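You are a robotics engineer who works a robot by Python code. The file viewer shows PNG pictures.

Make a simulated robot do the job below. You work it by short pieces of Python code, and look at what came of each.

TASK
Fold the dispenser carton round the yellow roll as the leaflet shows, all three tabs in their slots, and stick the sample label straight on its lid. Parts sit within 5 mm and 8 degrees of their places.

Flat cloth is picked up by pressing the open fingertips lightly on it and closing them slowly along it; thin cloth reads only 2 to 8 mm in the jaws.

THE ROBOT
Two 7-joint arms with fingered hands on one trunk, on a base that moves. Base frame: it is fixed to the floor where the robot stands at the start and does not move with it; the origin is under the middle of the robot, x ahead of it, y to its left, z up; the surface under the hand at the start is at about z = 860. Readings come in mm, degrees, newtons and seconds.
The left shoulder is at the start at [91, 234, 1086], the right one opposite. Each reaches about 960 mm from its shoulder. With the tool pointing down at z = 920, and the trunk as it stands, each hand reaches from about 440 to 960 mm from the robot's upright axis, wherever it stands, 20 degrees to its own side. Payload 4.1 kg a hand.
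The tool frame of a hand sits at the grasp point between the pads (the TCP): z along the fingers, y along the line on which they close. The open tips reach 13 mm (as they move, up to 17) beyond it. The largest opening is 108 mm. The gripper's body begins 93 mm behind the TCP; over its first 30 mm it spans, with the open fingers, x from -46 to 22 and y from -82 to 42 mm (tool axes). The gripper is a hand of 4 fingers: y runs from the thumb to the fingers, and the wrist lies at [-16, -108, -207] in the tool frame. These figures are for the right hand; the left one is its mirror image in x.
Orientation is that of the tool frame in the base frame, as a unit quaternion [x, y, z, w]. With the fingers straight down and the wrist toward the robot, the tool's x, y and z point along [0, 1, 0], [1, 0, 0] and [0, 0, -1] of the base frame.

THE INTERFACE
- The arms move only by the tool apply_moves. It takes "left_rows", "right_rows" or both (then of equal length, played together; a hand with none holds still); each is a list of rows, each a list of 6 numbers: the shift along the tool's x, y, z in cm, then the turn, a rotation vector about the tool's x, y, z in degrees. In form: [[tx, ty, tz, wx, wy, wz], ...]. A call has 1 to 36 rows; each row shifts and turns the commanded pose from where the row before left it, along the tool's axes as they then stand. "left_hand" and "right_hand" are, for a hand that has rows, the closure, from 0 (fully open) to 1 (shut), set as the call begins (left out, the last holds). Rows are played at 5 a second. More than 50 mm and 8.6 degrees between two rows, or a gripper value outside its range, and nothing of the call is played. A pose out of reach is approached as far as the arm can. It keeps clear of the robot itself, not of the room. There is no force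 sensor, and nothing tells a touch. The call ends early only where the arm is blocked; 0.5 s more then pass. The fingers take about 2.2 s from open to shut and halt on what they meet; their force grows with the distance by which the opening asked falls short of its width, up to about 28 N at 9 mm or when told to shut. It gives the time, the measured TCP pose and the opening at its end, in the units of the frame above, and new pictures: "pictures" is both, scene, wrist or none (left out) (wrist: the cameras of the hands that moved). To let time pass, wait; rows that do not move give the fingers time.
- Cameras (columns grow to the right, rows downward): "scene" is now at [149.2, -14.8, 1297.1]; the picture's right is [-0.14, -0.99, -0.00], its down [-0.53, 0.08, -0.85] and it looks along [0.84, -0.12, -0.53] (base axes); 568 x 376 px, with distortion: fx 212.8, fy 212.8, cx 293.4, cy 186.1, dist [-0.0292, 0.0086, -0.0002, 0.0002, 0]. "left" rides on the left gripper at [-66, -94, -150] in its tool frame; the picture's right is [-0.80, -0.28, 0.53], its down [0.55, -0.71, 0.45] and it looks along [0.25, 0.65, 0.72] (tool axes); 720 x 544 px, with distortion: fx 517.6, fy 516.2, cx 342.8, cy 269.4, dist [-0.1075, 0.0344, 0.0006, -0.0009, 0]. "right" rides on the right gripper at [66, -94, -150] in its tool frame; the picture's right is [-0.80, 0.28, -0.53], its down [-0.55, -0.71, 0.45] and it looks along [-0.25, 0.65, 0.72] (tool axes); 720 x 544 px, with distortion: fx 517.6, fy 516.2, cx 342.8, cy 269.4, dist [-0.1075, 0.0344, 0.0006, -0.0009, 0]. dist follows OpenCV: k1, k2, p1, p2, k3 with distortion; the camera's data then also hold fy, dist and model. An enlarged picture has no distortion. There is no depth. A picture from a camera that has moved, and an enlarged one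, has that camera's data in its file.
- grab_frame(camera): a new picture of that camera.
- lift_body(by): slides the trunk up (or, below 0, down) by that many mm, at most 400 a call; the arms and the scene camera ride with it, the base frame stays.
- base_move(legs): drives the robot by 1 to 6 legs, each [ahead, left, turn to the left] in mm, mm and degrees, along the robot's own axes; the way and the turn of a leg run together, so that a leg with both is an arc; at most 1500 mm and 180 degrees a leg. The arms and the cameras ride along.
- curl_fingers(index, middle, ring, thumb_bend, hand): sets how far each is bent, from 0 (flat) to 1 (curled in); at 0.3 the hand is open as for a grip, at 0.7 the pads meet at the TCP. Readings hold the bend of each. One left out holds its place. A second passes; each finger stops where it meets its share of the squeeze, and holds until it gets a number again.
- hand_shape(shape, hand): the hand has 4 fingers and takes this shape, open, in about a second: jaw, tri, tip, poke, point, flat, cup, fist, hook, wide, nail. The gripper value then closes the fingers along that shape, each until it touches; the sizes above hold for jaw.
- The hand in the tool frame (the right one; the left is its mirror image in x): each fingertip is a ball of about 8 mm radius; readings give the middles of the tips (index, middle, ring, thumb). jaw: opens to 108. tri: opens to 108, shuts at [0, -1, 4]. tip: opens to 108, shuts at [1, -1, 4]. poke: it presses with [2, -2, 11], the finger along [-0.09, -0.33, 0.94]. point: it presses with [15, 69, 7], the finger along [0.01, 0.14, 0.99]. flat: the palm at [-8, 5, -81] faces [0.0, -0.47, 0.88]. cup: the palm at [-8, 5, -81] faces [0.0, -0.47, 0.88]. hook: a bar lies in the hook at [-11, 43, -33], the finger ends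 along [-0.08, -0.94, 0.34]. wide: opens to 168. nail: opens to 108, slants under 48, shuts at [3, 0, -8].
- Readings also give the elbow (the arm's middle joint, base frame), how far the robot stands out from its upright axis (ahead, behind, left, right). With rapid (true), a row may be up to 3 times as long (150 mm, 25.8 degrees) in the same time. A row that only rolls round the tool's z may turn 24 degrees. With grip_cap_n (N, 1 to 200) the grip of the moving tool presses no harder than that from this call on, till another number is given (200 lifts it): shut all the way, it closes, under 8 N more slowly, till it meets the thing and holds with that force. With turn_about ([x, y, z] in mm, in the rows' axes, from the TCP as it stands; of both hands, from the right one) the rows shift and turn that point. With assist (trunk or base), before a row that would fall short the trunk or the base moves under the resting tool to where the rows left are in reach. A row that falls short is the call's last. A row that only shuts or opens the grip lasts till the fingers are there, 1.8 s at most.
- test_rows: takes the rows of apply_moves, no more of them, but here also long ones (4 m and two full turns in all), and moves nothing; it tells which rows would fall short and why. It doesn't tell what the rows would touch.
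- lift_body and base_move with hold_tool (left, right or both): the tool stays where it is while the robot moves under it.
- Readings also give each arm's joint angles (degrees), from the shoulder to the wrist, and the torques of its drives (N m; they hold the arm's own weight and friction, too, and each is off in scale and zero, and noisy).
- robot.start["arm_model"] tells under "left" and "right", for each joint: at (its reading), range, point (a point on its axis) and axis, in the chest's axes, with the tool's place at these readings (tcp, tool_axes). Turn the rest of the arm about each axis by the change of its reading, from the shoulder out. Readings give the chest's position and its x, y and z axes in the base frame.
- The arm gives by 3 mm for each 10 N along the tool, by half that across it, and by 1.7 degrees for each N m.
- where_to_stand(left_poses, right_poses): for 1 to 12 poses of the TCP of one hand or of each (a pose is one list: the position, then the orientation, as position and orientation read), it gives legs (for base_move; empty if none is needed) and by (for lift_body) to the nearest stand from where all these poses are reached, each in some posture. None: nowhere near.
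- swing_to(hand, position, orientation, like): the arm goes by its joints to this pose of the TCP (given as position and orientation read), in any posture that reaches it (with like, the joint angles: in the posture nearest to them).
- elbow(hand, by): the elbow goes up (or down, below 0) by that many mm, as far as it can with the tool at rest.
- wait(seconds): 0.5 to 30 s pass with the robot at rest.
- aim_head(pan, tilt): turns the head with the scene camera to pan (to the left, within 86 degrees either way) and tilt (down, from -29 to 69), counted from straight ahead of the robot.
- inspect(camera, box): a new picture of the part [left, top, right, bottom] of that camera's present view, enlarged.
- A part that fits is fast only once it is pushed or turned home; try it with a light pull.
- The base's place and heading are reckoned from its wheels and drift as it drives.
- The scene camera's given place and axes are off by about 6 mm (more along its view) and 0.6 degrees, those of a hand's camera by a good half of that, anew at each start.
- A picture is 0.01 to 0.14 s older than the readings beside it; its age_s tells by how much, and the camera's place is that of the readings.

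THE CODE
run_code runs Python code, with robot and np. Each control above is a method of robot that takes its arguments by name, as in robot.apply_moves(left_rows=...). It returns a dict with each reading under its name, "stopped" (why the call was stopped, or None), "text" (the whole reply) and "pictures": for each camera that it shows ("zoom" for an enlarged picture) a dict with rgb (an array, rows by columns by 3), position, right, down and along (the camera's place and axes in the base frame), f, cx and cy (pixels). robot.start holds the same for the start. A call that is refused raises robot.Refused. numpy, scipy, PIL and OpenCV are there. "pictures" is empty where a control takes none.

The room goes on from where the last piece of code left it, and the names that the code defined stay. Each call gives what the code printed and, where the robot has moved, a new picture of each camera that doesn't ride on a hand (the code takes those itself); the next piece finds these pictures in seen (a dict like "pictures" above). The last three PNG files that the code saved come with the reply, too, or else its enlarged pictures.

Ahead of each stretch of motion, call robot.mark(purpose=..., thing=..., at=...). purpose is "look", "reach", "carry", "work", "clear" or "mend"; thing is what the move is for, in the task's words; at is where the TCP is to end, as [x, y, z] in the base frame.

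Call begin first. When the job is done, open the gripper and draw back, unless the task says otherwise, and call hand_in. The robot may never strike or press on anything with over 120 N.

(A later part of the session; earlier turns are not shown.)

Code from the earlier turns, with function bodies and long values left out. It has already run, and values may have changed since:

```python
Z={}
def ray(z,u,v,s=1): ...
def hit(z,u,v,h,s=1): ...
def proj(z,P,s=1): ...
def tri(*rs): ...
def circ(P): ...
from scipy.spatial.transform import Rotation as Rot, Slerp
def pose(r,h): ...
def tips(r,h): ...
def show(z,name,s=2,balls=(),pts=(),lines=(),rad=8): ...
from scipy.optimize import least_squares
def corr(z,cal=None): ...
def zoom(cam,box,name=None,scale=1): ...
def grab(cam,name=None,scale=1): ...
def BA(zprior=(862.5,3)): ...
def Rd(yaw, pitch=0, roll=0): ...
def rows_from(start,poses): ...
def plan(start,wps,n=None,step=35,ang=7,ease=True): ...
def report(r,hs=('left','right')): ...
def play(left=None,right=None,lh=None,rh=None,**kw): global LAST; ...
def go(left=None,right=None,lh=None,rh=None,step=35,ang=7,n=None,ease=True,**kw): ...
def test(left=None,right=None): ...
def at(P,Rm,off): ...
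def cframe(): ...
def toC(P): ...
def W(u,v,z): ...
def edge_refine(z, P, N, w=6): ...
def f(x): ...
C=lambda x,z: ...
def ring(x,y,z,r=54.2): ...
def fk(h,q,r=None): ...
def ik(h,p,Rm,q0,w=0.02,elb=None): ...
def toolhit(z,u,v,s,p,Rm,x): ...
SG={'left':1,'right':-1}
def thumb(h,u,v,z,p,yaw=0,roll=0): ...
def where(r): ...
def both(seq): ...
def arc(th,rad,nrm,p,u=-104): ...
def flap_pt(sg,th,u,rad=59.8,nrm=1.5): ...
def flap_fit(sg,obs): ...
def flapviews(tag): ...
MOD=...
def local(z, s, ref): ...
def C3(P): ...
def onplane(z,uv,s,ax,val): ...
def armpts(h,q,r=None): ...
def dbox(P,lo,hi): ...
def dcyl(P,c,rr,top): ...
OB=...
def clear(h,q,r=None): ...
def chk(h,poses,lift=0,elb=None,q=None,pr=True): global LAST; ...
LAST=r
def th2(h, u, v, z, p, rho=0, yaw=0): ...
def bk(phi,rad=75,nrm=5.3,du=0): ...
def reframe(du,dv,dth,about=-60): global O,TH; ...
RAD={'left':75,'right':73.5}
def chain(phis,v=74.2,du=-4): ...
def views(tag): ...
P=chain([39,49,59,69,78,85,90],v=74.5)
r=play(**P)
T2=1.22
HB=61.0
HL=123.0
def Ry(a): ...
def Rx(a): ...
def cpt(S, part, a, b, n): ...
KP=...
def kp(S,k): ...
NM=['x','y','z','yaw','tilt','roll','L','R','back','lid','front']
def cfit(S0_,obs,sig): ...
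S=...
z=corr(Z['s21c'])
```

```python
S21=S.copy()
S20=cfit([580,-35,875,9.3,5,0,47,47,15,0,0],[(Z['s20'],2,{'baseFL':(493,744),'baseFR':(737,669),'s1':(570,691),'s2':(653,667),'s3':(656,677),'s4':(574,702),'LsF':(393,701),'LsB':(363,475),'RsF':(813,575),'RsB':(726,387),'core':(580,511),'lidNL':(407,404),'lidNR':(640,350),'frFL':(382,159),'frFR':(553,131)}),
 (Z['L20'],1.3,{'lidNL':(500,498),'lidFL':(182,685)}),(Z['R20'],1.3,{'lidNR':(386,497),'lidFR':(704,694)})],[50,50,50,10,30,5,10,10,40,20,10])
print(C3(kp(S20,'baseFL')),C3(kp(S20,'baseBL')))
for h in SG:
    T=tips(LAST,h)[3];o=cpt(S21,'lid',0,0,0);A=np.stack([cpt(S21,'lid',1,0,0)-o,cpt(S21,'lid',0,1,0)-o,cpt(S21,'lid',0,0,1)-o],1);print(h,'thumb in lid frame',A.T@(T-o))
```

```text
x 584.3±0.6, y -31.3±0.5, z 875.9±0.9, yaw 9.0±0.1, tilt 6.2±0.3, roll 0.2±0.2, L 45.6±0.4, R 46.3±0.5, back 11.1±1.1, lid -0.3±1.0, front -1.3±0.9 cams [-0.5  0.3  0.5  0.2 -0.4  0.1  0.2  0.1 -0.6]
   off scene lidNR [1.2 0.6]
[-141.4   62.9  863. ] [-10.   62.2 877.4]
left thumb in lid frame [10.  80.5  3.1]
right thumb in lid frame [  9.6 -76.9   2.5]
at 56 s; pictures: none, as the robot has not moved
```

```python
P={h:[] for h in SG}
for s in (0.08,0.22,0.38,0.54,0.7,0.84,0.94,1):
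    for h in SG:
        u0,z0=bk(90,RAD[h],5.8,-4);sz=s**1.25
        P[h].append(th2(h,u0+(63-u0)*s,74.5,z0+(882.5-z0)*sz,12,55.8+(31-55.8)*sz))
chk('left',P['left'][-2:]);chk('right',P['right'][-2:])
robot.mark(purpose="mend",thing="carton",at=P['right'][-1][0].tolist())
r=play(**P);where(r)
views('22')
```

```text
left [645.  32. 882.] [ 41.  39. -49. 115.  44. -48. -24.] 0.0 elb 966 [(15, 'cam', 'purple'), (48, 'hand', 'purple')]
left [649.  33. 878.] [ 41.  39. -49. 114.  47. -48. -24.] 0.0 elb 970 [(14, 'cam', 'purple'), (48, 'hand', 'purple')]
right [663. -74. 882.] [ 51.  48. -57.  83. -66.  41.  83.] 0.0 elb 1043 [(30, 'forearm', 'disp'), (32, 'forearm', 'label')]
right [668. -73. 878.] [ 52.  47. -57.  81. -65.  43.  83.] 0.0 elb 1044 [(29, 'forearm', 'disp'), (31, 'forearm', 'label')]
t 58.4 stopped None
left [651.1  37.2 877.2] err [ 1.8  4.3 -0.9] rot [ 0.5 -0.2  0. ] open 20.5 q [43, 42, -52, 115, 46, -47, -21] elbow [341.0, 441.0, 985.0]
right [669.1 -76.9 876.6] err [ 1.6 -3.5 -1.3] rot [0.2 0.2 0.2] open 21.5 q [52, 48, -58, 82, -65, 42, 84] elbow [367.0, -465.0, 1046.0]
left thumb [63.8 78.6] 881.4 idx [59.7 41.6] 885.8 [-0.4, -19.2, -9.2] [-1.7, 18.2, -7.5] [19.61, 1.47, 11.25, 7.21, -0.49, 4.06, 0.35]
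right thumb [ 63.8 -77.9] 880.6 idx [ 59.7 -40.2] 884.9 [-0.2, -19.0, -8.7] [1.3, 19.1, -6.6] [27.09, 1.59, 8.28, 8.33, 2.71, -0.12, 0.6]
at 58 s; pictures: scene, a.png, b.png, c.png
```

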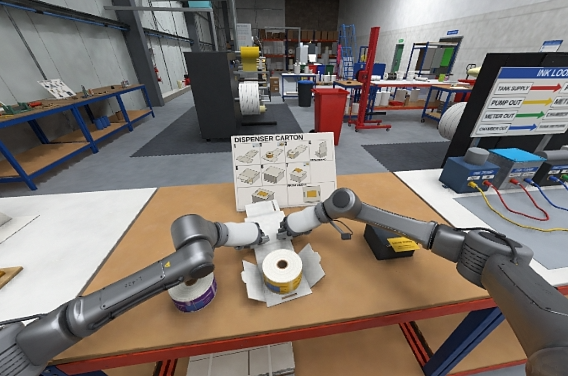

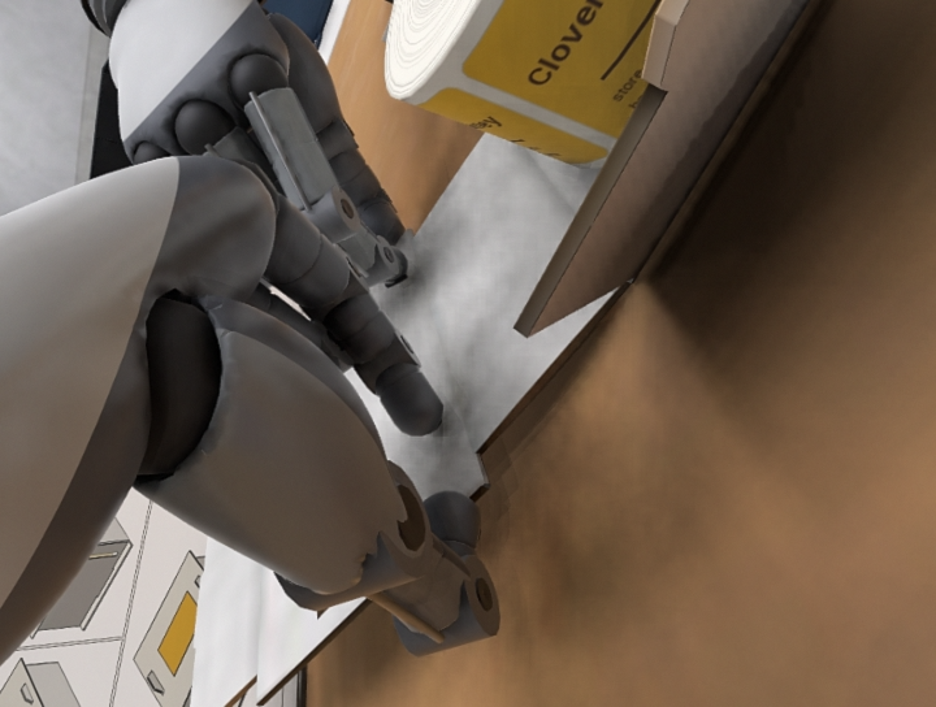

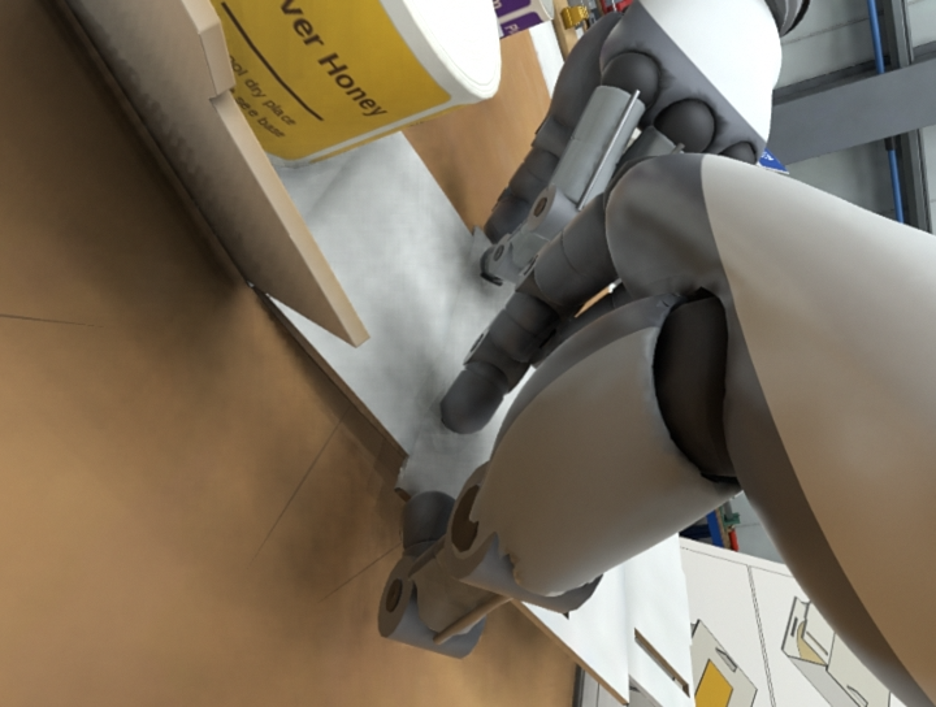

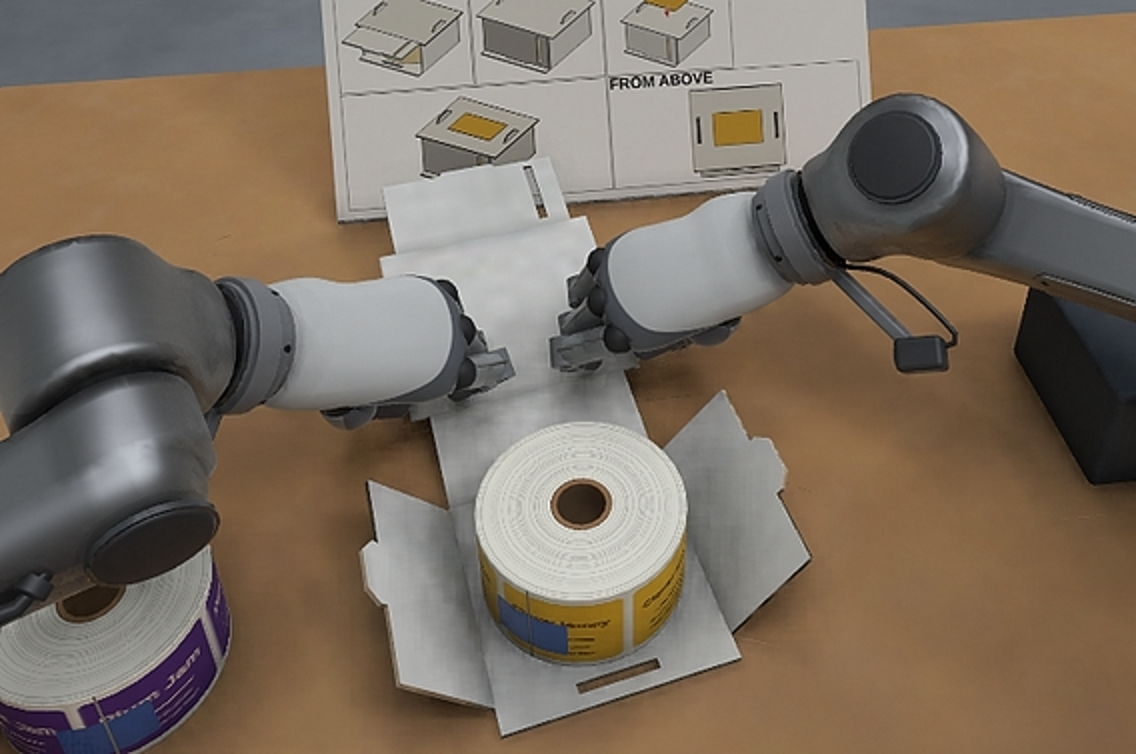

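```python
S22=cfit([588,-33,863,9.3,0,0,46,46,13,3,0],[(Z['s22'],2,{'baseFL':(502,736),'baseFR':(741,657),'s1':(577,683),'s2':(657,659),'s3':(661,668),'s4':(580,694),'LsF':(399,684),'LsB':(370,480),'RsF':(810,558),'RsB':(722,390),'core':(581,503),'lidFL':(380,257),'lidFR':(586,216),'frFL':(384,188),'frFR':(548,156)}),
 (Z['L22'],1.3,{'lidNL':(487,482),'lidFL':(257,701),'LsB_o':(527,337)}),(Z['R22'],1.3,{'lidNR':(395,487),'lidFR':(628,701),'RsB_o':(357,347)})],[50,50,50,10,30,5,10,10,40,20,10])
print(C3(kp(S22,'baseFL')),C3(kp(S22,'baseBL')))
for h in SG:
    T=tips(LAST,h)[3];o=cpt(S22,'lid',0,0,0);A=np.stack([cpt(S22,'lid',1,0,0)-o,cpt(S22,'lid',0,1,0)-o,cpt(S22,'lid',0,0,1)-o],1);print(h,'thumb in lid frame',A.T@(T-o))
```

```text
x 588.4±0.6, y -32.6±0.5, z 862.3±0.6, yaw 9.8±0.1, tilt 0.2±0.2, roll 0.0±0.2, L 46.2±0.4, R 46.7±0.4, back 9.7±0.6, lid 4.7±0.6, front -0.2±0.6 cams [ 0.  -0.1 -0.   0.5 -0.2  0.5 -0.5  0.4 -0.5]
   off scene LsF [1. 0.]
   off scene frFL [-1.  -0.3]
   off scene frFR [1.2 0.4]
[-139.1   59.1  863.2] [ -6.9  60.2 863.5]
left thumb in lid frame [12.6 78.8  5.7]
right thumb in lid frame [ 11.1 -77.8   5.3]
at 58 s; pictures: none, as the robot has not moved
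```

```python
P={h:[th2(h,62,v,882.5,12,31) for v in (77.5,80,84)] for h in SG}
robot.mark(purpose="clear",thing="carton",at=P['right'][-1][0].tolist())
r=play(**P);where(r)
views('23')
```

```text
t 59.5 stopped None
left [648.7  41.9 877.6] err [ 2.  -0.2 -0.5] rot [ 0.  -0.3  0.2] open 18.3 q [42, 42, -52, 115, 46, -46, -22] elbow [339.0, 445.0, 981.0]
right [666.3 -81.7 878. ] err [-1.8  1.3  0.1] rot [-0.1  0.1  0. ] open 17.0 q [52, 49, -58, 82, -64, 43, 83] elbow [364.0, -466.0, 1045.0]
left thumb [59.2 77.2] 883.3 idx [57.8 46.1] 886.1 [-2.3, -12.2, -10.7] [-1.9, 18.8, -7.4] [16.65, 7.53, 11.99, 4.44, -1.17, 0.86, 0.3]
right thumb [ 56.4 -74.8] 884.5 idx [ 56.  -44.5] 886.3 [1.9, -10.9, -11.2] [1.3, 19.1, -6.6] [25.27, 10.74, 8.11, 3.27, 1.34, -0.22, 0.55]
at 59 s; pictures: scene, a.png, b.png, c.png
```

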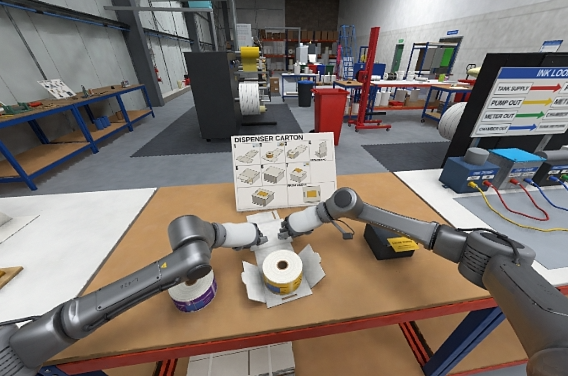

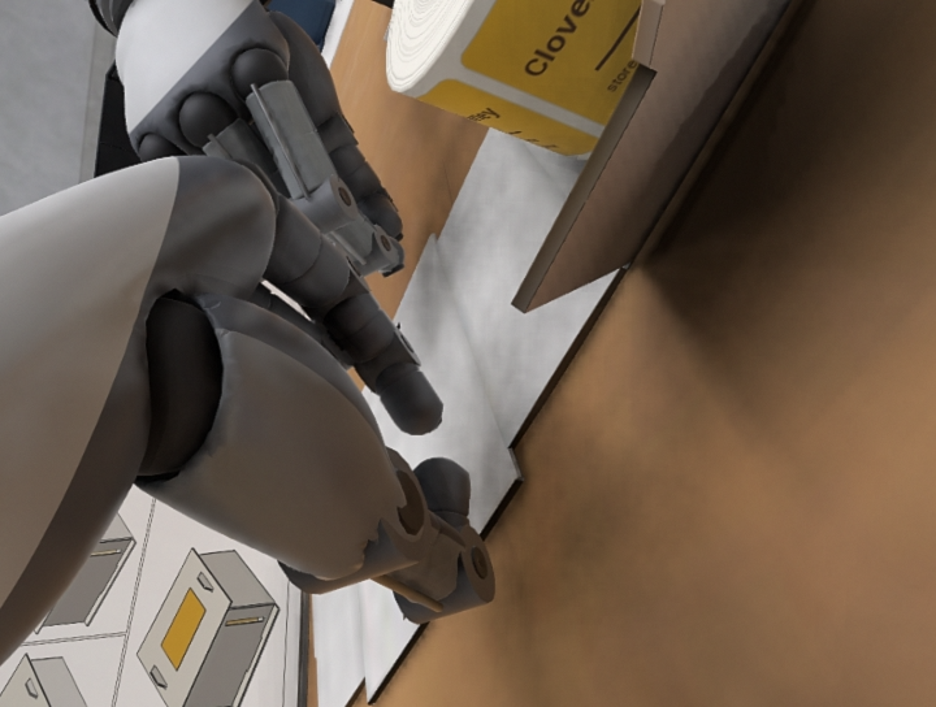

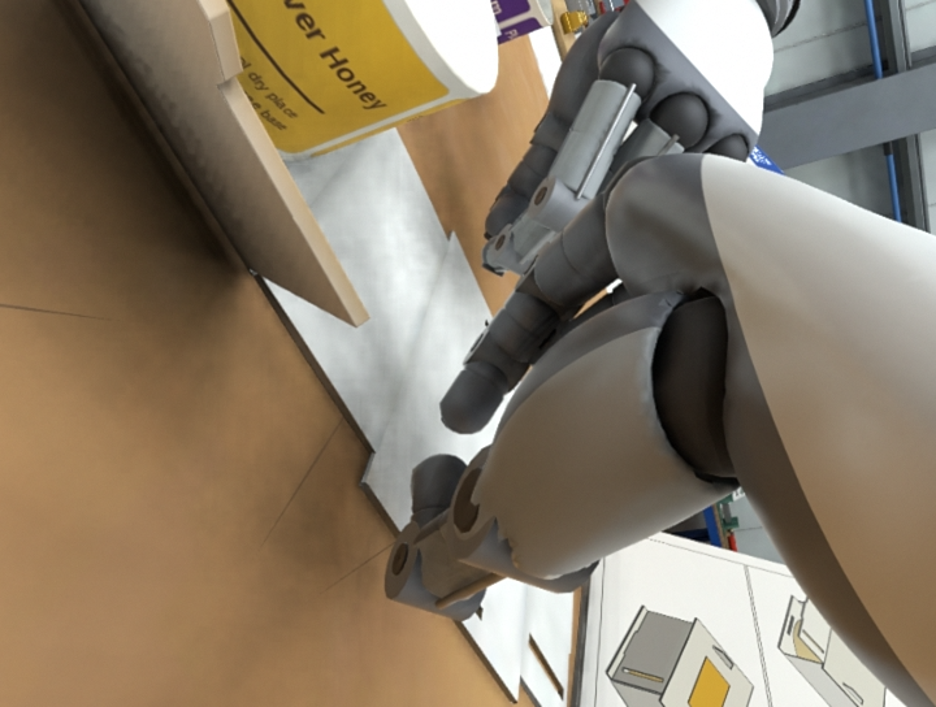

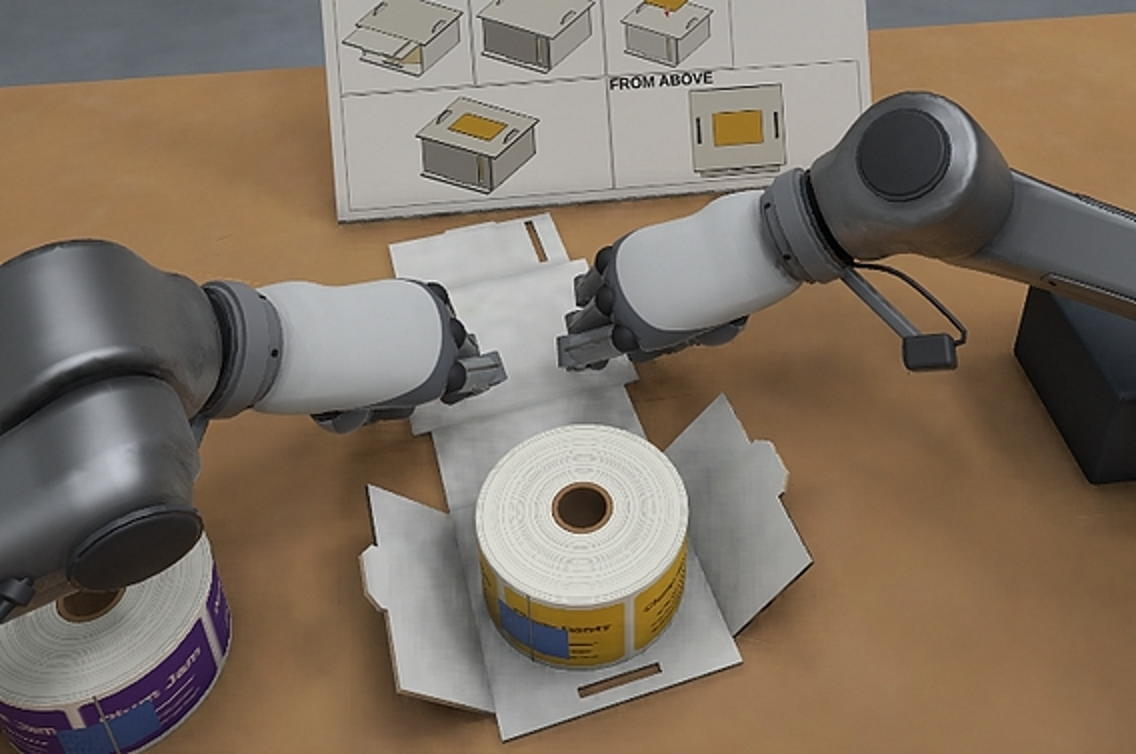

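```python
Z['L23a']=zoom('left',[220,320,440,544],'a.png',1.5);Z['R23a']=zoom('right',[260,320,480,544],'b.png',1.5)
S23=cfit([586,-33,863,9.8,0,0,46,46,2,0,0],[(Z['s23'],2,{'baseFL':(503,740),'baseFR':(743,662),'s1':(578,688),'s2':(658,663),'s3':(662,672),'s4':(581,698),'LsF':(399,689),'LsB':(370,485),'RsF':(812,562),'RsB':(723,394),'core':(582,508),'lidNL':(413,434),'lidNR':(637,378),'frFL':(388,244),'frFR':(548,213)}),
 (Z['L23'],1.3,{'lidNL':(521,478),'lidNR':(434,233),'lidFL':(367,702),'LsB_o':(524,312)}),(Z['R23'],1.3,{'lidNR':(361,482),'lidNL':(451,231),'lidFR':(518,700),'RsB_o':(357,326)})],[50,50,50,10,30,5,10,10,40,20,10])
```

```text
x 586.6±0.5, y -32.2±0.5, z 861.9±0.6, yaw 10.1±0.0, tilt 0.7±0.3, roll 0.2±0.1, L 46.1±0.4, R 46.7±0.4, back -0.6±0.6, lid 0.4±0.5, front -1.3±0.7 cams [-0.1 -0.2  0.7  0.   0.2 -0.2  0.   0.  -0.5]
   off scene LsF [1.5 0.4]
   off scene LsB [-0.9 -1. ]
   off scene RsB [-0.5 -1.4]
   off scene lidNR [1.3 0.8]
   off left lidNL [-0.1 -0.9]
at 59 s; pictures: a.png, b.png
```

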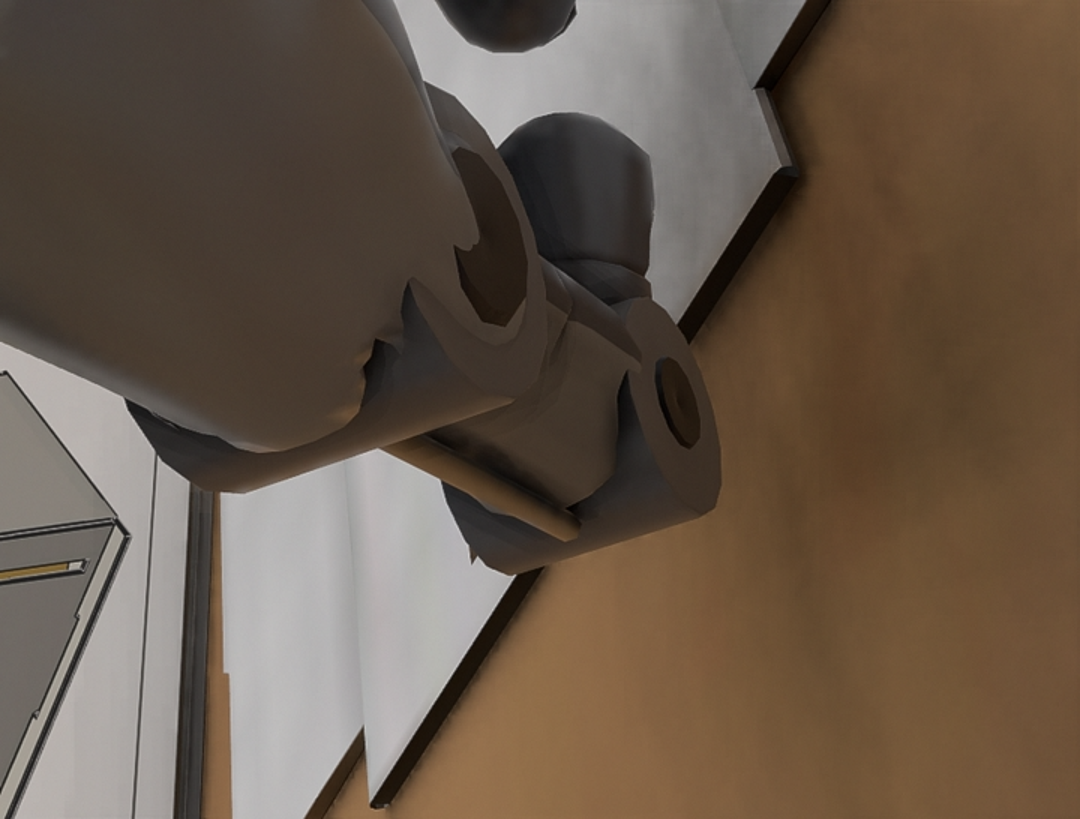

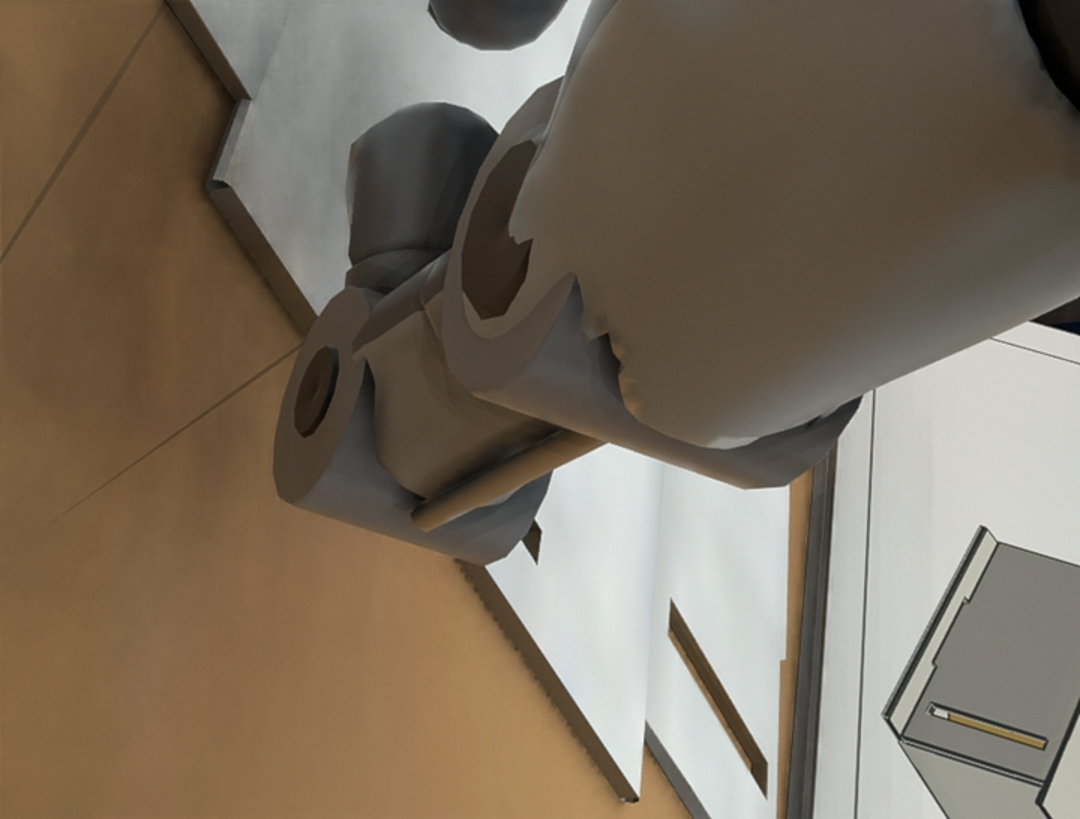

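```python
O=np.array([586.9,-32.2]);TH=10.05;ZH=862.6
OB['roll']=lambda P:dcyl(P,W(-60,0,0)[:2],54.5,917.5)
def flapd(P):
    u,v,z=C3(P);t=np.radians(46);a=(abs(v)-61)*np.cos(t)+(z-ZH)*np.sin(t);n=-(abs(v)-61)*np.sin(t)+(z-ZH)*np.cos(t)
    return min(dbox(np.array([u,a,n]),[-119,0,-1.2],[-2,60,1.2]),dbox(np.array([u,a,n]),[-78,0,-1.2],[-42,71,1.2]))
OB['flap']=flapd
def lidpt(al,be,r2,n):
    a=np.radians(al);b=np.radians(al+be);return HB*np.cos(a)+r2*np.cos(b)-n*np.sin(b),ZH+HB*np.sin(a)+r2*np.sin(b)+n*np.cos(b)
BIAS={'left':np.array([1.2,0,0.]),'right':np.array([0,0,0.2])}
def t2(h,be,v=74.3,r2=80,n=6.2):
    u,z=lidpt(0,be,r2,n)
    return th2(h,u,v,z,12,be,20) if h=='left' else th2(h,u,v,z,12,10+be*0.55)
for h in SG:
    q=chk(h,[t2(h,b) for b in (0,25,50,65,78)])
for b in (0,50,78):
    p,Rm=t2('left',b)
    print(b,[(nm,C3(p+Rm@x).round().tolist(),round(OB['roll'](p+Rm@np.array(x))-rr)) for nm,x,rr in (('tip',[-9,62,4],8),('PIP',[-9,62,-45],10),('MCP',[-10,33,-88],14),('palm',[-22,0,-120],5))])
```

```text
left [708.  45. 864.] [ 59.  24. -33.  65.  94. -82. -63.] 0.0 elb 1026 [(72, 'elbow', 'purple'), (81, 'forearm', 'purple')]
left [700.  44. 894.] [ 50.  29. -34.  94.  74. -72. -58.] 0.0 elb 987 [(63, 'elbow', 'table'), (70, 'cam', 'purple')]
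left [681.  41. 919.] [ 40.  30. -37. 113.  48. -66. -58.] 0.0 elb 942 [(30, 'elbow', 'table'), (47, 'cam', 'purple')]
left [665.  38. 929.] [ 34.  29. -40. 119.  30. -62. -60.] 0.0 elb 910 [(24, 'elbow', 'table'), (26, 'cam', 'purple')]
left [650.  35. 934.] [ 28.  27. -43. 122.  14. -56. -64.] 0.0 elb 881 [(2, 'cam', 'purple'), (10, 'hand', 'roll')]
right [735. -60. 864.] [ 65.  31. -62.  42. -55.  68.  81.] 0.0 elb 1067 [(53, 'forearm', 'disp'), (63, 'elbow', 'label')]
right [727. -62. 897.] [ 60.  39. -58.  62. -60.  55.  81.] 0.0 elb 1064 [(58, 'forearm', 'disp'), (61, 'forearm', 'label')]
right [705. -66. 924.] [ 54.  46. -54.  78. -66.  44.  79.] 0.0 elb 1054 [(58, 'forearm', 'disp'), (58, 'forearm', 'label')]
right [687. -69. 934.] [ 50.  49. -52.  87. -69.  37.  77.] 0.0 elb 1045 [(52, 'forearm', 'disp'), (52, 'forearm', 'label')]
right [670. -72. 939.] [ 46.  51. -50.  93. -72.  31.  74.] 0.0 elb 1032 [(40, 'forearm', 'label'), (41, 'forearm', 'disp')]
0 [('tip', [103.0, 1.0, 873.0], 100), ('PIP', [106.0, 10.0, 921.0], 102), ('MCP', [118.0, 46.0, 957.0], 121), ('palm', [120.0, 86.0, 981.0], 154)]
50 [('tip', [80.0, 1.0, 902.0], 77), ('PIP', [45.0, 10.0, 936.0], 44), ('MCP', [25.0, 46.0, 968.0], 52), ('palm', [8.0, 86.0, 985.0], 82)]
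78 [('tip', [59.0, 1.0, 907.0], 56), ('PIP', [12.0, 10.0, 920.0], 9), ('MCP', [-20.0, 46.0, 939.0], 9), ('palm', [-44.0, 86.0, 946.0], 39)]
at 59 s; pictures: none, as the robot has not moved
```

```python
Lw=[th2('left',85,94,890,12,20,6),th2('left',141,90,884,12,0,20)];Rw=[th2('right',85,-(-94),890,12,24),th2('right',141,90,884,12,10)]
robot.mark(purpose="mend",thing="carton's lid",at=Lw[-1][0].tolist())
r=go(left=Lw,right=Rw,step=22);where(r)
r=robot.curl_fingers(index=0.3,hand="left");LAST=r;report(r);where(r);print(r['left_shape'],r['left_bend'],r['left_fingertips'])
views('24')
```

```text
t 61.4 stopped None
left [706.3  61.6 878.5] err [ 1.5  0.8 -0.7] rot [-0.5 -0.1  0.4] open 21.1 q [64, 33, -48, 68, 110, -74, -65] elbow [433.0, 359.0, 1074.0]
right [738.7 -75.6 877.4] err [ 0.5  0.2 -1.6] rot [-0.1  0.2  0.1] open 20.5 q [66, 34, -63, 44, -53, 68, 82] elbow [438.0, -354.0, 1079.0]
left thumb [141.6  90.6] 883.2 idx [126.3  56.5] 889.8 [0.5, -19.0, -9.0] [-1.9, 18.8, -7.4] [24.47, 8.46, 11.51, 2.8, 0.13, 0.28, 0.12]
right thumb [141.4 -90. ] 882.0 idx [138.9 -51.9] 887.5 [-0.3, -19.3, -8.9] [1.3, 19.1, -6.6] [30.18, 9.33, 6.88, 1.78, 1.48, 0.17, 0.49]
t 62.7 stopped None
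left [706.4  61.7 878.7] err [ 1.6  0.9 -0.5] rot [-0.2  0.   0.2] open 35.0 q [64, 34, -48, 68, 110, -74, -64] elbow [437.0, 359.0, 1075.0]
right [738.8 -75.2 878.5] err [ 0.6  0.6 -0.5] rot [-0.1  0.   0.1] open 20.5 q [66, 34, -63, 44, -53, 68, 82] elbow [438.0, -356.0, 1080.0]
left thumb [141.6  90.6] 883.5 idx [117.3  47.6] 882.9 [0.5, -19.0, -9.0] [-7.4, 28.5, 1.9] [22.79, 8.05, 12.29, 2.77, 0.16, 0.14, 0.36]
right thumb [141.5 -89.6] 883.1 idx [139.  -51.5] 888.6 [-0.3, -19.3, -8.9] [1.3, 19.1, -6.6] [29.98, 9.79, 6.36, 2.36, 1.5, 0.09, 0.42]
fingers [0.56, 0.93, 0.95, 0.31] [[-7.4, 28.5, 1.9], [9.5, -4.0, -51.0], [28.4, -7.4, -60.4], [0.5, -19.0, -9.0]]
at 63 s; pictures: scene, a.png, b.png, c.png
```

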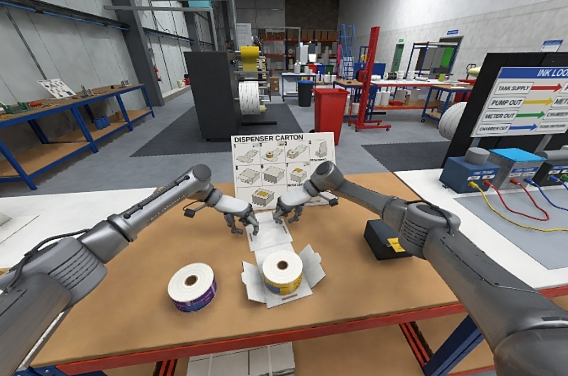

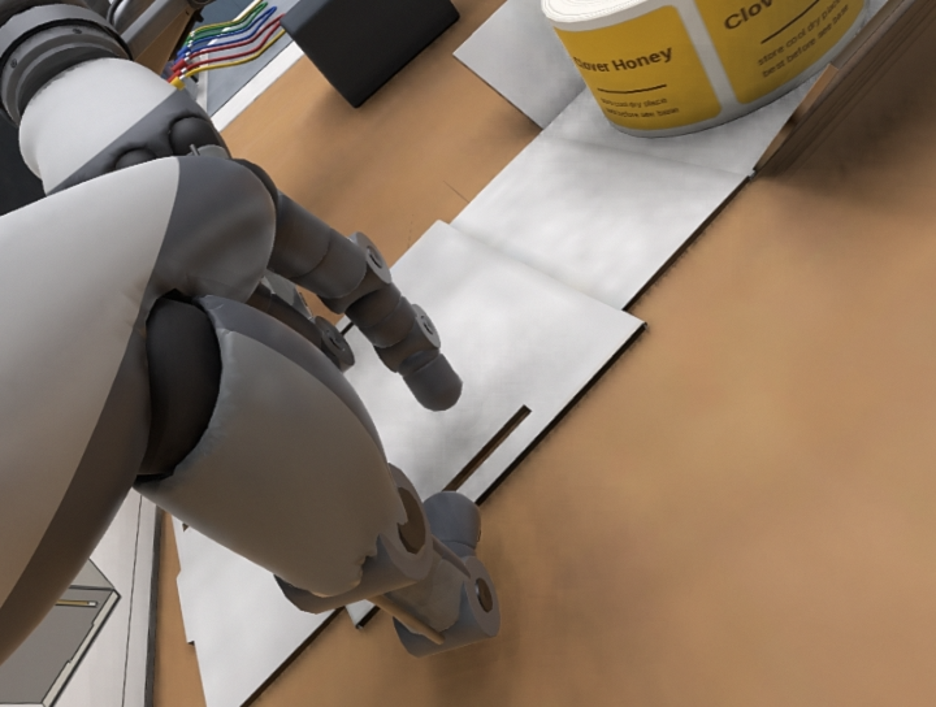

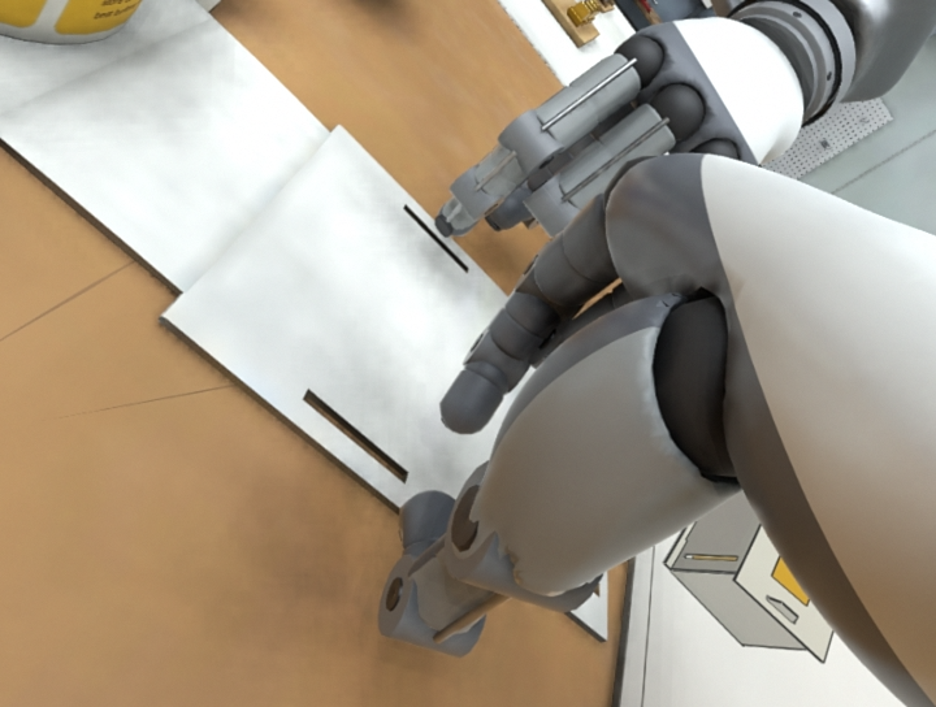

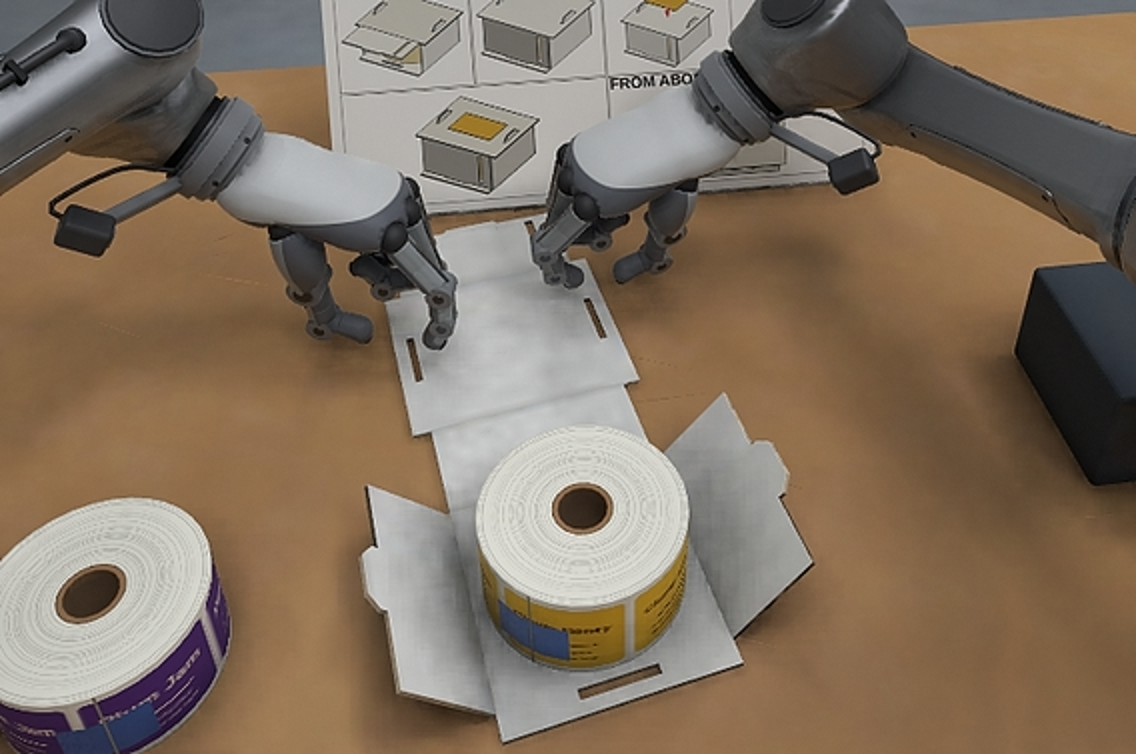

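```python
r=robot.wait(seconds=1.0);LAST=r;where(r);print(r['left_shape'],r['left_bend'],r['left_fingertips'])
for nm,s,pp in (('L24',1.3,{'lidNL':(644,322),'lidNR':(439,220),'lidFL':(358,626)}),('R24',1.3,{'lidNR':(160,316),'lidNL':(340,124),'lidFR':(607,639)})):
    print(nm,{k:(toC(hit(corr(Z[nm]),*p,ZH+1.2,s))-MOD[k]).round(1).tolist() for k,p in pp.items()})
```

```text
left thumb [141.6  90.7] 883.5 idx [112.4  36.8] 881.9 [0.5, -19.0, -9.0] [-8.3, 40.0, 5.4] [23.11, 7.98, 11.33, 3.78, 0.25, 0.24, 0.26]
right thumb [141.5 -89.6] 883.1 idx [139.  -51.5] 888.6 [-0.3, -19.3, -8.9] [1.3, 19.1, -6.6] [30.27, 9.72, 6.45, 2.48, 1.61, 0.13, 0.43]
fingers [0.45, 0.93, 0.95, 0.4] [[-8.3, 40.0, 5.4], [9.5, -4.0, -51.0], [28.4, -7.4, -60.4], [0.5, -19.0, -9.0]]
L24 {'lidNL': [1.2, -1.7], 'lidNR': [1.1, -2.5], 'lidFL': [0.9, -1.0]}
R24 {'lidNR': [-0.9, -2.0], 'lidNL': [0.1, -2.4], 'lidFR': [56.8, 9.9]}
at 64 s; pictures: scene
```

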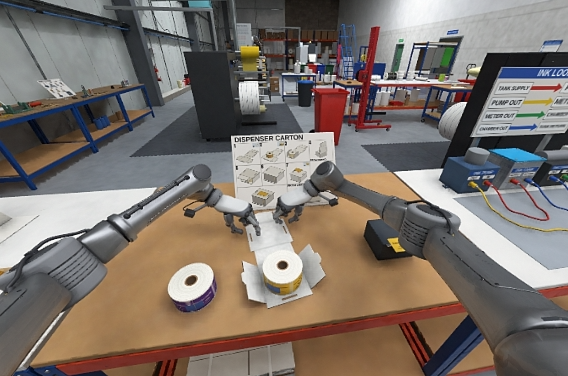

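```python
reframe(0.3,-0.8,-0.35)
r=robot.wait(seconds=1.5);LAST=r;where(r);print(r['left_shape'],r['left_bend'],r['left_fingertips'])
```

```text
left thumb [140.7  92.8] 883.5 idx [105.4  23.4] 885.9 [0.5, -19.0, -9.0] [-9.2, 57.0, 5.0] [23.13, 7.44, 12.04, 3.58, 0.06, 0.2, 0.32]
right thumb [141.8 -87.6] 883.1 idx [139.  -49.5] 888.6 [-0.3, -19.3, -8.9] [1.3, 19.1, -6.6] [29.78, 9.37, 6.08, 1.98, 1.55, 0.16, 0.47]
fingers [0.32, 0.93, 0.95, 0.5] [[-9.2, 57.0, 5.0], [9.5, -4.0, -51.0], [28.4, -7.4, -60.4], [0.5, -19.0, -9.0]]
at 65 s; pictures: scene
```

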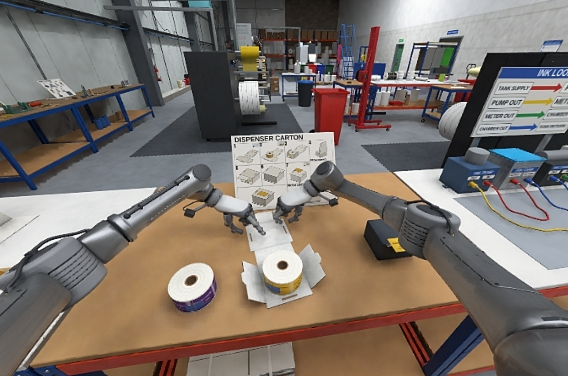

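```python
BIAS={'left':np.array([1.5,0.6,-0.3]),'right':np.array([0.5,0.3,-0.3])}
def t2(h,be,v=74.5,r2=80,n=6.2,lag=0):
    u,z=lidpt(0,be,r2,n)
    return th2(h,u,v+0.4,z,11.5,be-lag,20) if h=='left' else th2(h,u,v,z,12,10+be*0.55)
P={h:[t2(h,0,v,80,n) for v,n in ((87,13),(84,7.5),(81,6.2),(78,6.2),(75,6.2))] for h in SG}
robot.mark(purpose="reach",thing="carton's lid",at=P['left'][-1][0].tolist())
r=play(**P);where(r)
Z['L25']=zoom('left',[250,200,520,500],'a.png',1.2);Z['R25']=zoom('right',[230,300,430,500],'b.png',1.2)
```

```text
t 66.7 stopped None
left [707.6  45.9 865.1] err [-0.4  1.9  1. ] rot [-0.   0.  -0.4] open 68.5 q [64, 31, -49, 66, 108, -73, -65] elbow [440.0, 343.0, 1069.0]
right [735.9 -63.9 865.9] err [ 0.5 -0.5  1.6] rot [ 0.1  0.1 -0.3] open 23.0 q [65, 32, -64, 44, -54, 67, 82] elbow [440.0, -347.0, 1071.0]
left thumb [138.9  78.9] 869.7 idx [103.5   4. ] 874.1 [-0.4, -20.9, -9.0] [-8.6, 60.8, 3.2] [23.44, 6.02, 11.2, 3.19, 0.25, 1.52, 0.07]
right thumb [140.7 -78.2] 869.0 idx [138.1 -37.9] 875.9 [0.1, -21.9, -7.8] [1.3, 19.1, -6.6] [28.73, 6.3, 5.71, 3.56, 1.54, 0.01, 0.49]
at 67 s; pictures: scene, a.png, b.png
```

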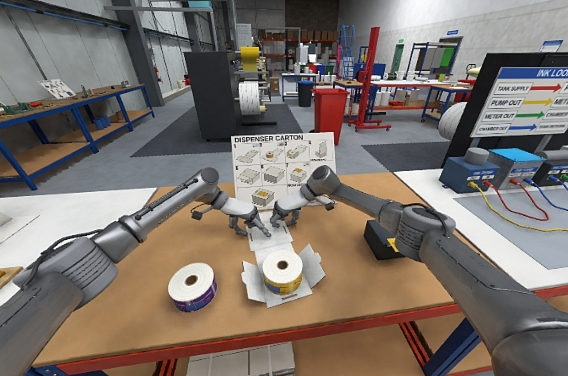

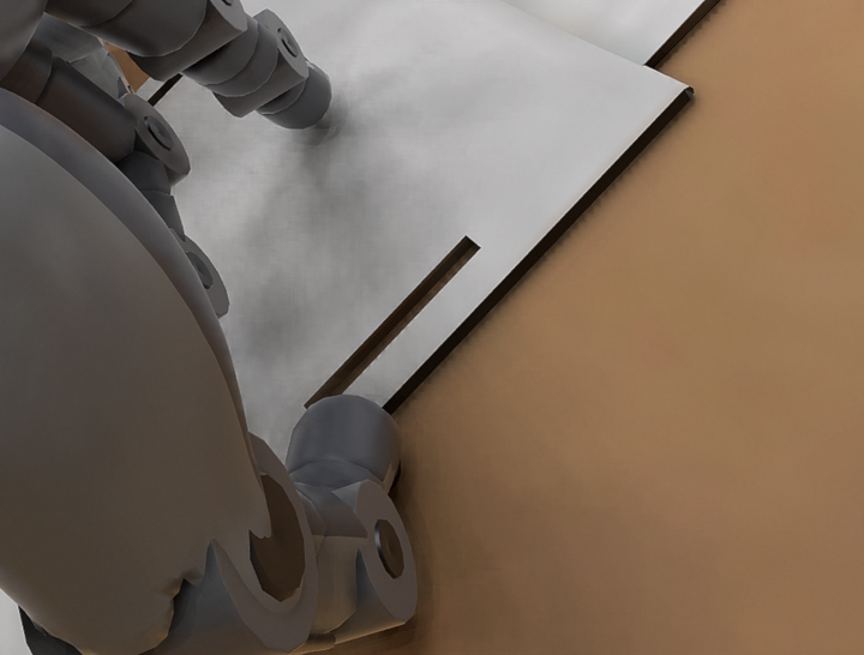

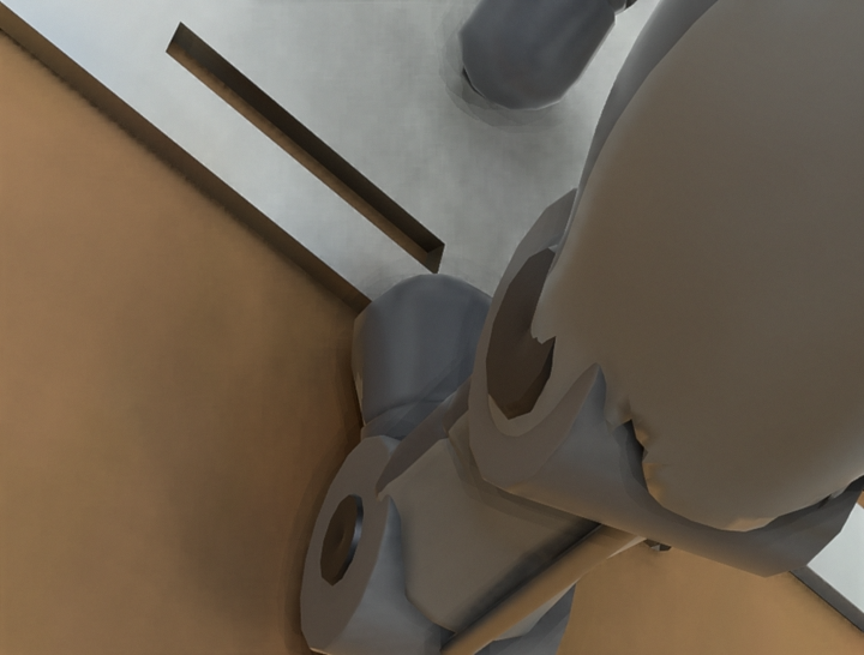

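```python
P={h:[t2(h,b,74.6,79.5,6.4) for b in (2,6,12,19,26,32)] for h in SG}
robot.mark(purpose="work",thing="carton's lid",at=P['left'][-1][0].tolist())
r=play(**P);where(r);views('26')
```

```text
t 68.9 stopped None
left [697.3  40.4 902.8] err [ 1.2 -1.1  0.6] rot [-0.   0.2 -0.1] open 66.9 q [59, 43, -56, 102, 77, -51, -50] elbow [404.0, 421.0, 1070.0]
right [721.  -63.9 905.7] err [ 0.   1.5 -0.3] rot [-0.   0.1 -0.1] open 21.4 q [60, 43, -59, 68, -60, 50, 81] elbow [403.0, -421.0, 1070.0]
left thumb [124.4  73. ] 911.4 idx [91.7  0.4] 895.2 [0.8, -18.9, -9.3] [-8.6, 60.8, 3.2] [20.06, 8.69, 13.88, 2.19, -0.87, 0.8, 0.24]
right thumb [123.5 -72.6] 909.7 idx [120.5 -35.4] 914.3 [0.9, -18.5, -9.0] [1.3, 19.1, -6.6] [27.66, 9.2, 8.68, 2.34, 1.51, -0.11, 0.45]
at 69 s; pictures: scene, a.png, b.png, c.png
```

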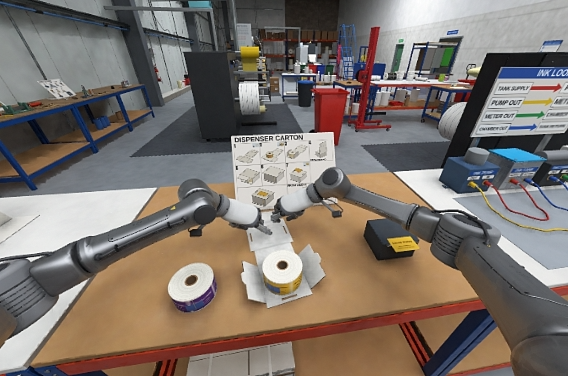

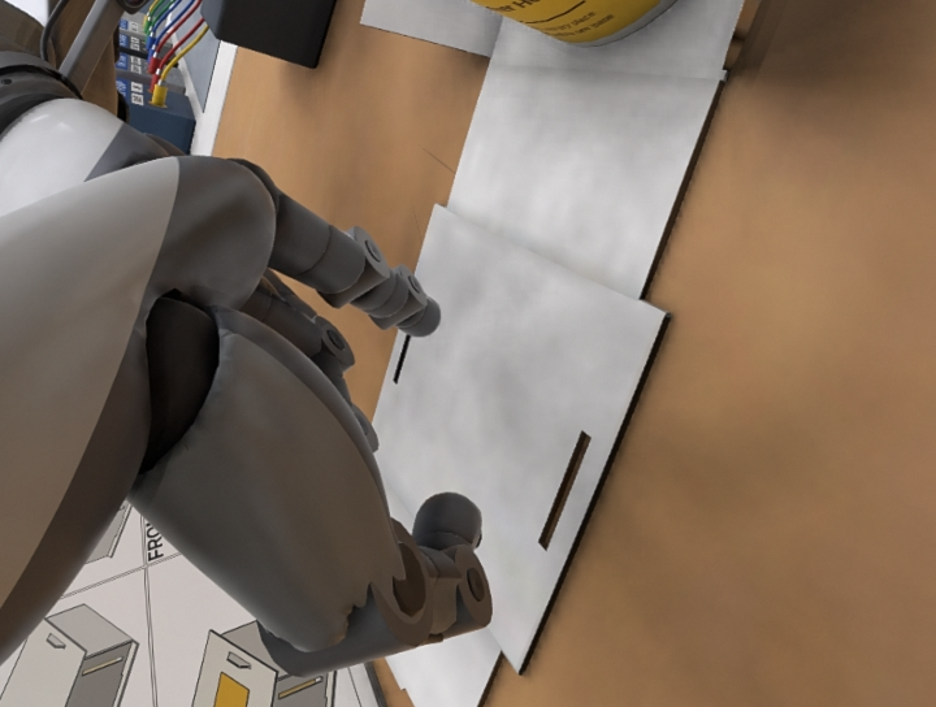

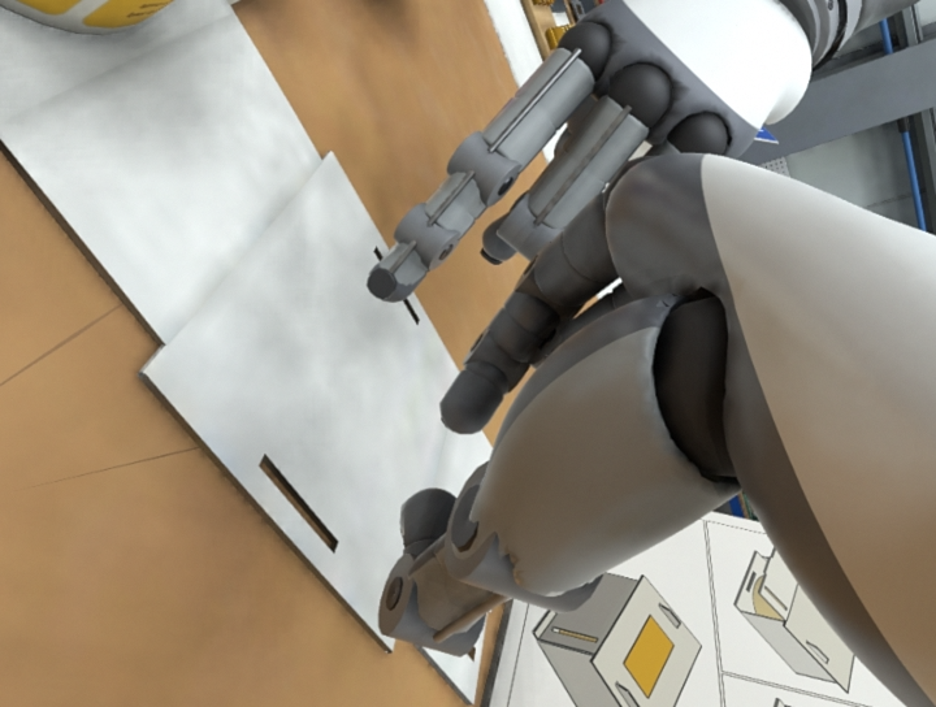

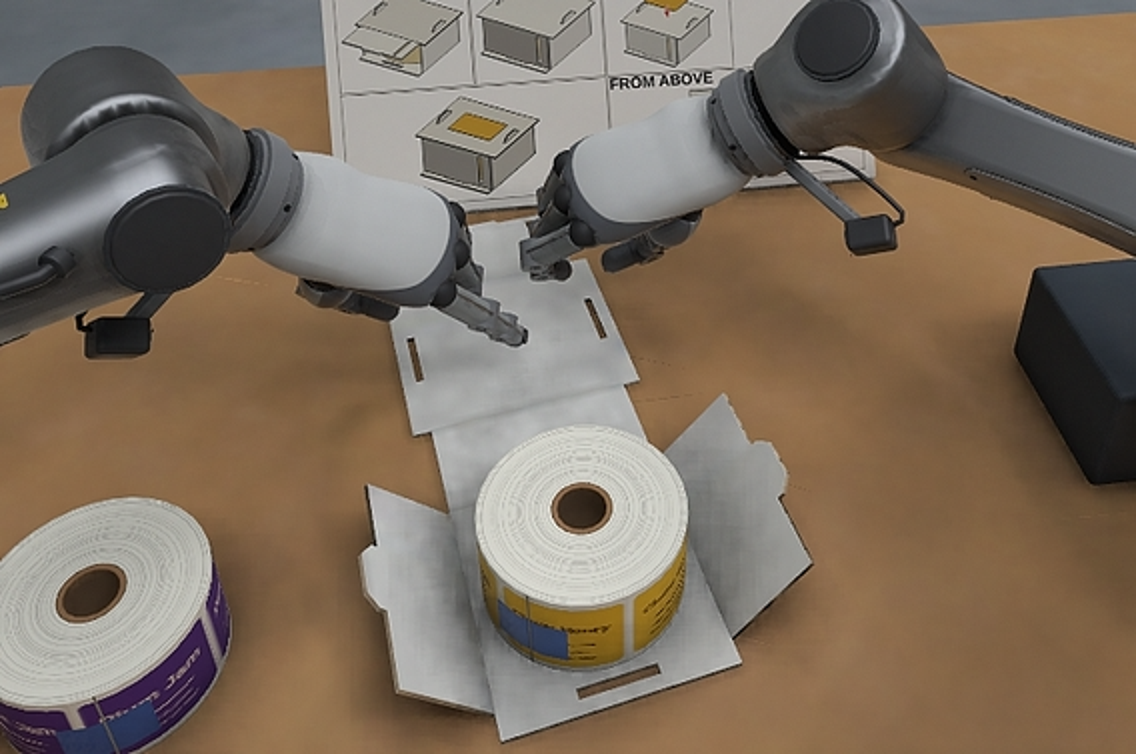

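```python
Z['R26a']=zoom('right',[270,150,420,265]);show(corr(Z['R26a']),'a.png',1.5,tips(r,'left')[[0,3]])
Z['s26a']=zoom('scene',[262,205,305,240]);show(corr(Z['s26a']),'b.png',2,[*tips(r,'left')[[0]],*tips(r,'right')[[0,3]]])
Z['R26b']=zoom('right',[280,260,400,520]);show(corr(Z['R26b']),'c.png',1.5,tips(r,'right')[[0,3]])
```

```text
at 69 s; pictures: a.png, b.png, c.png
```

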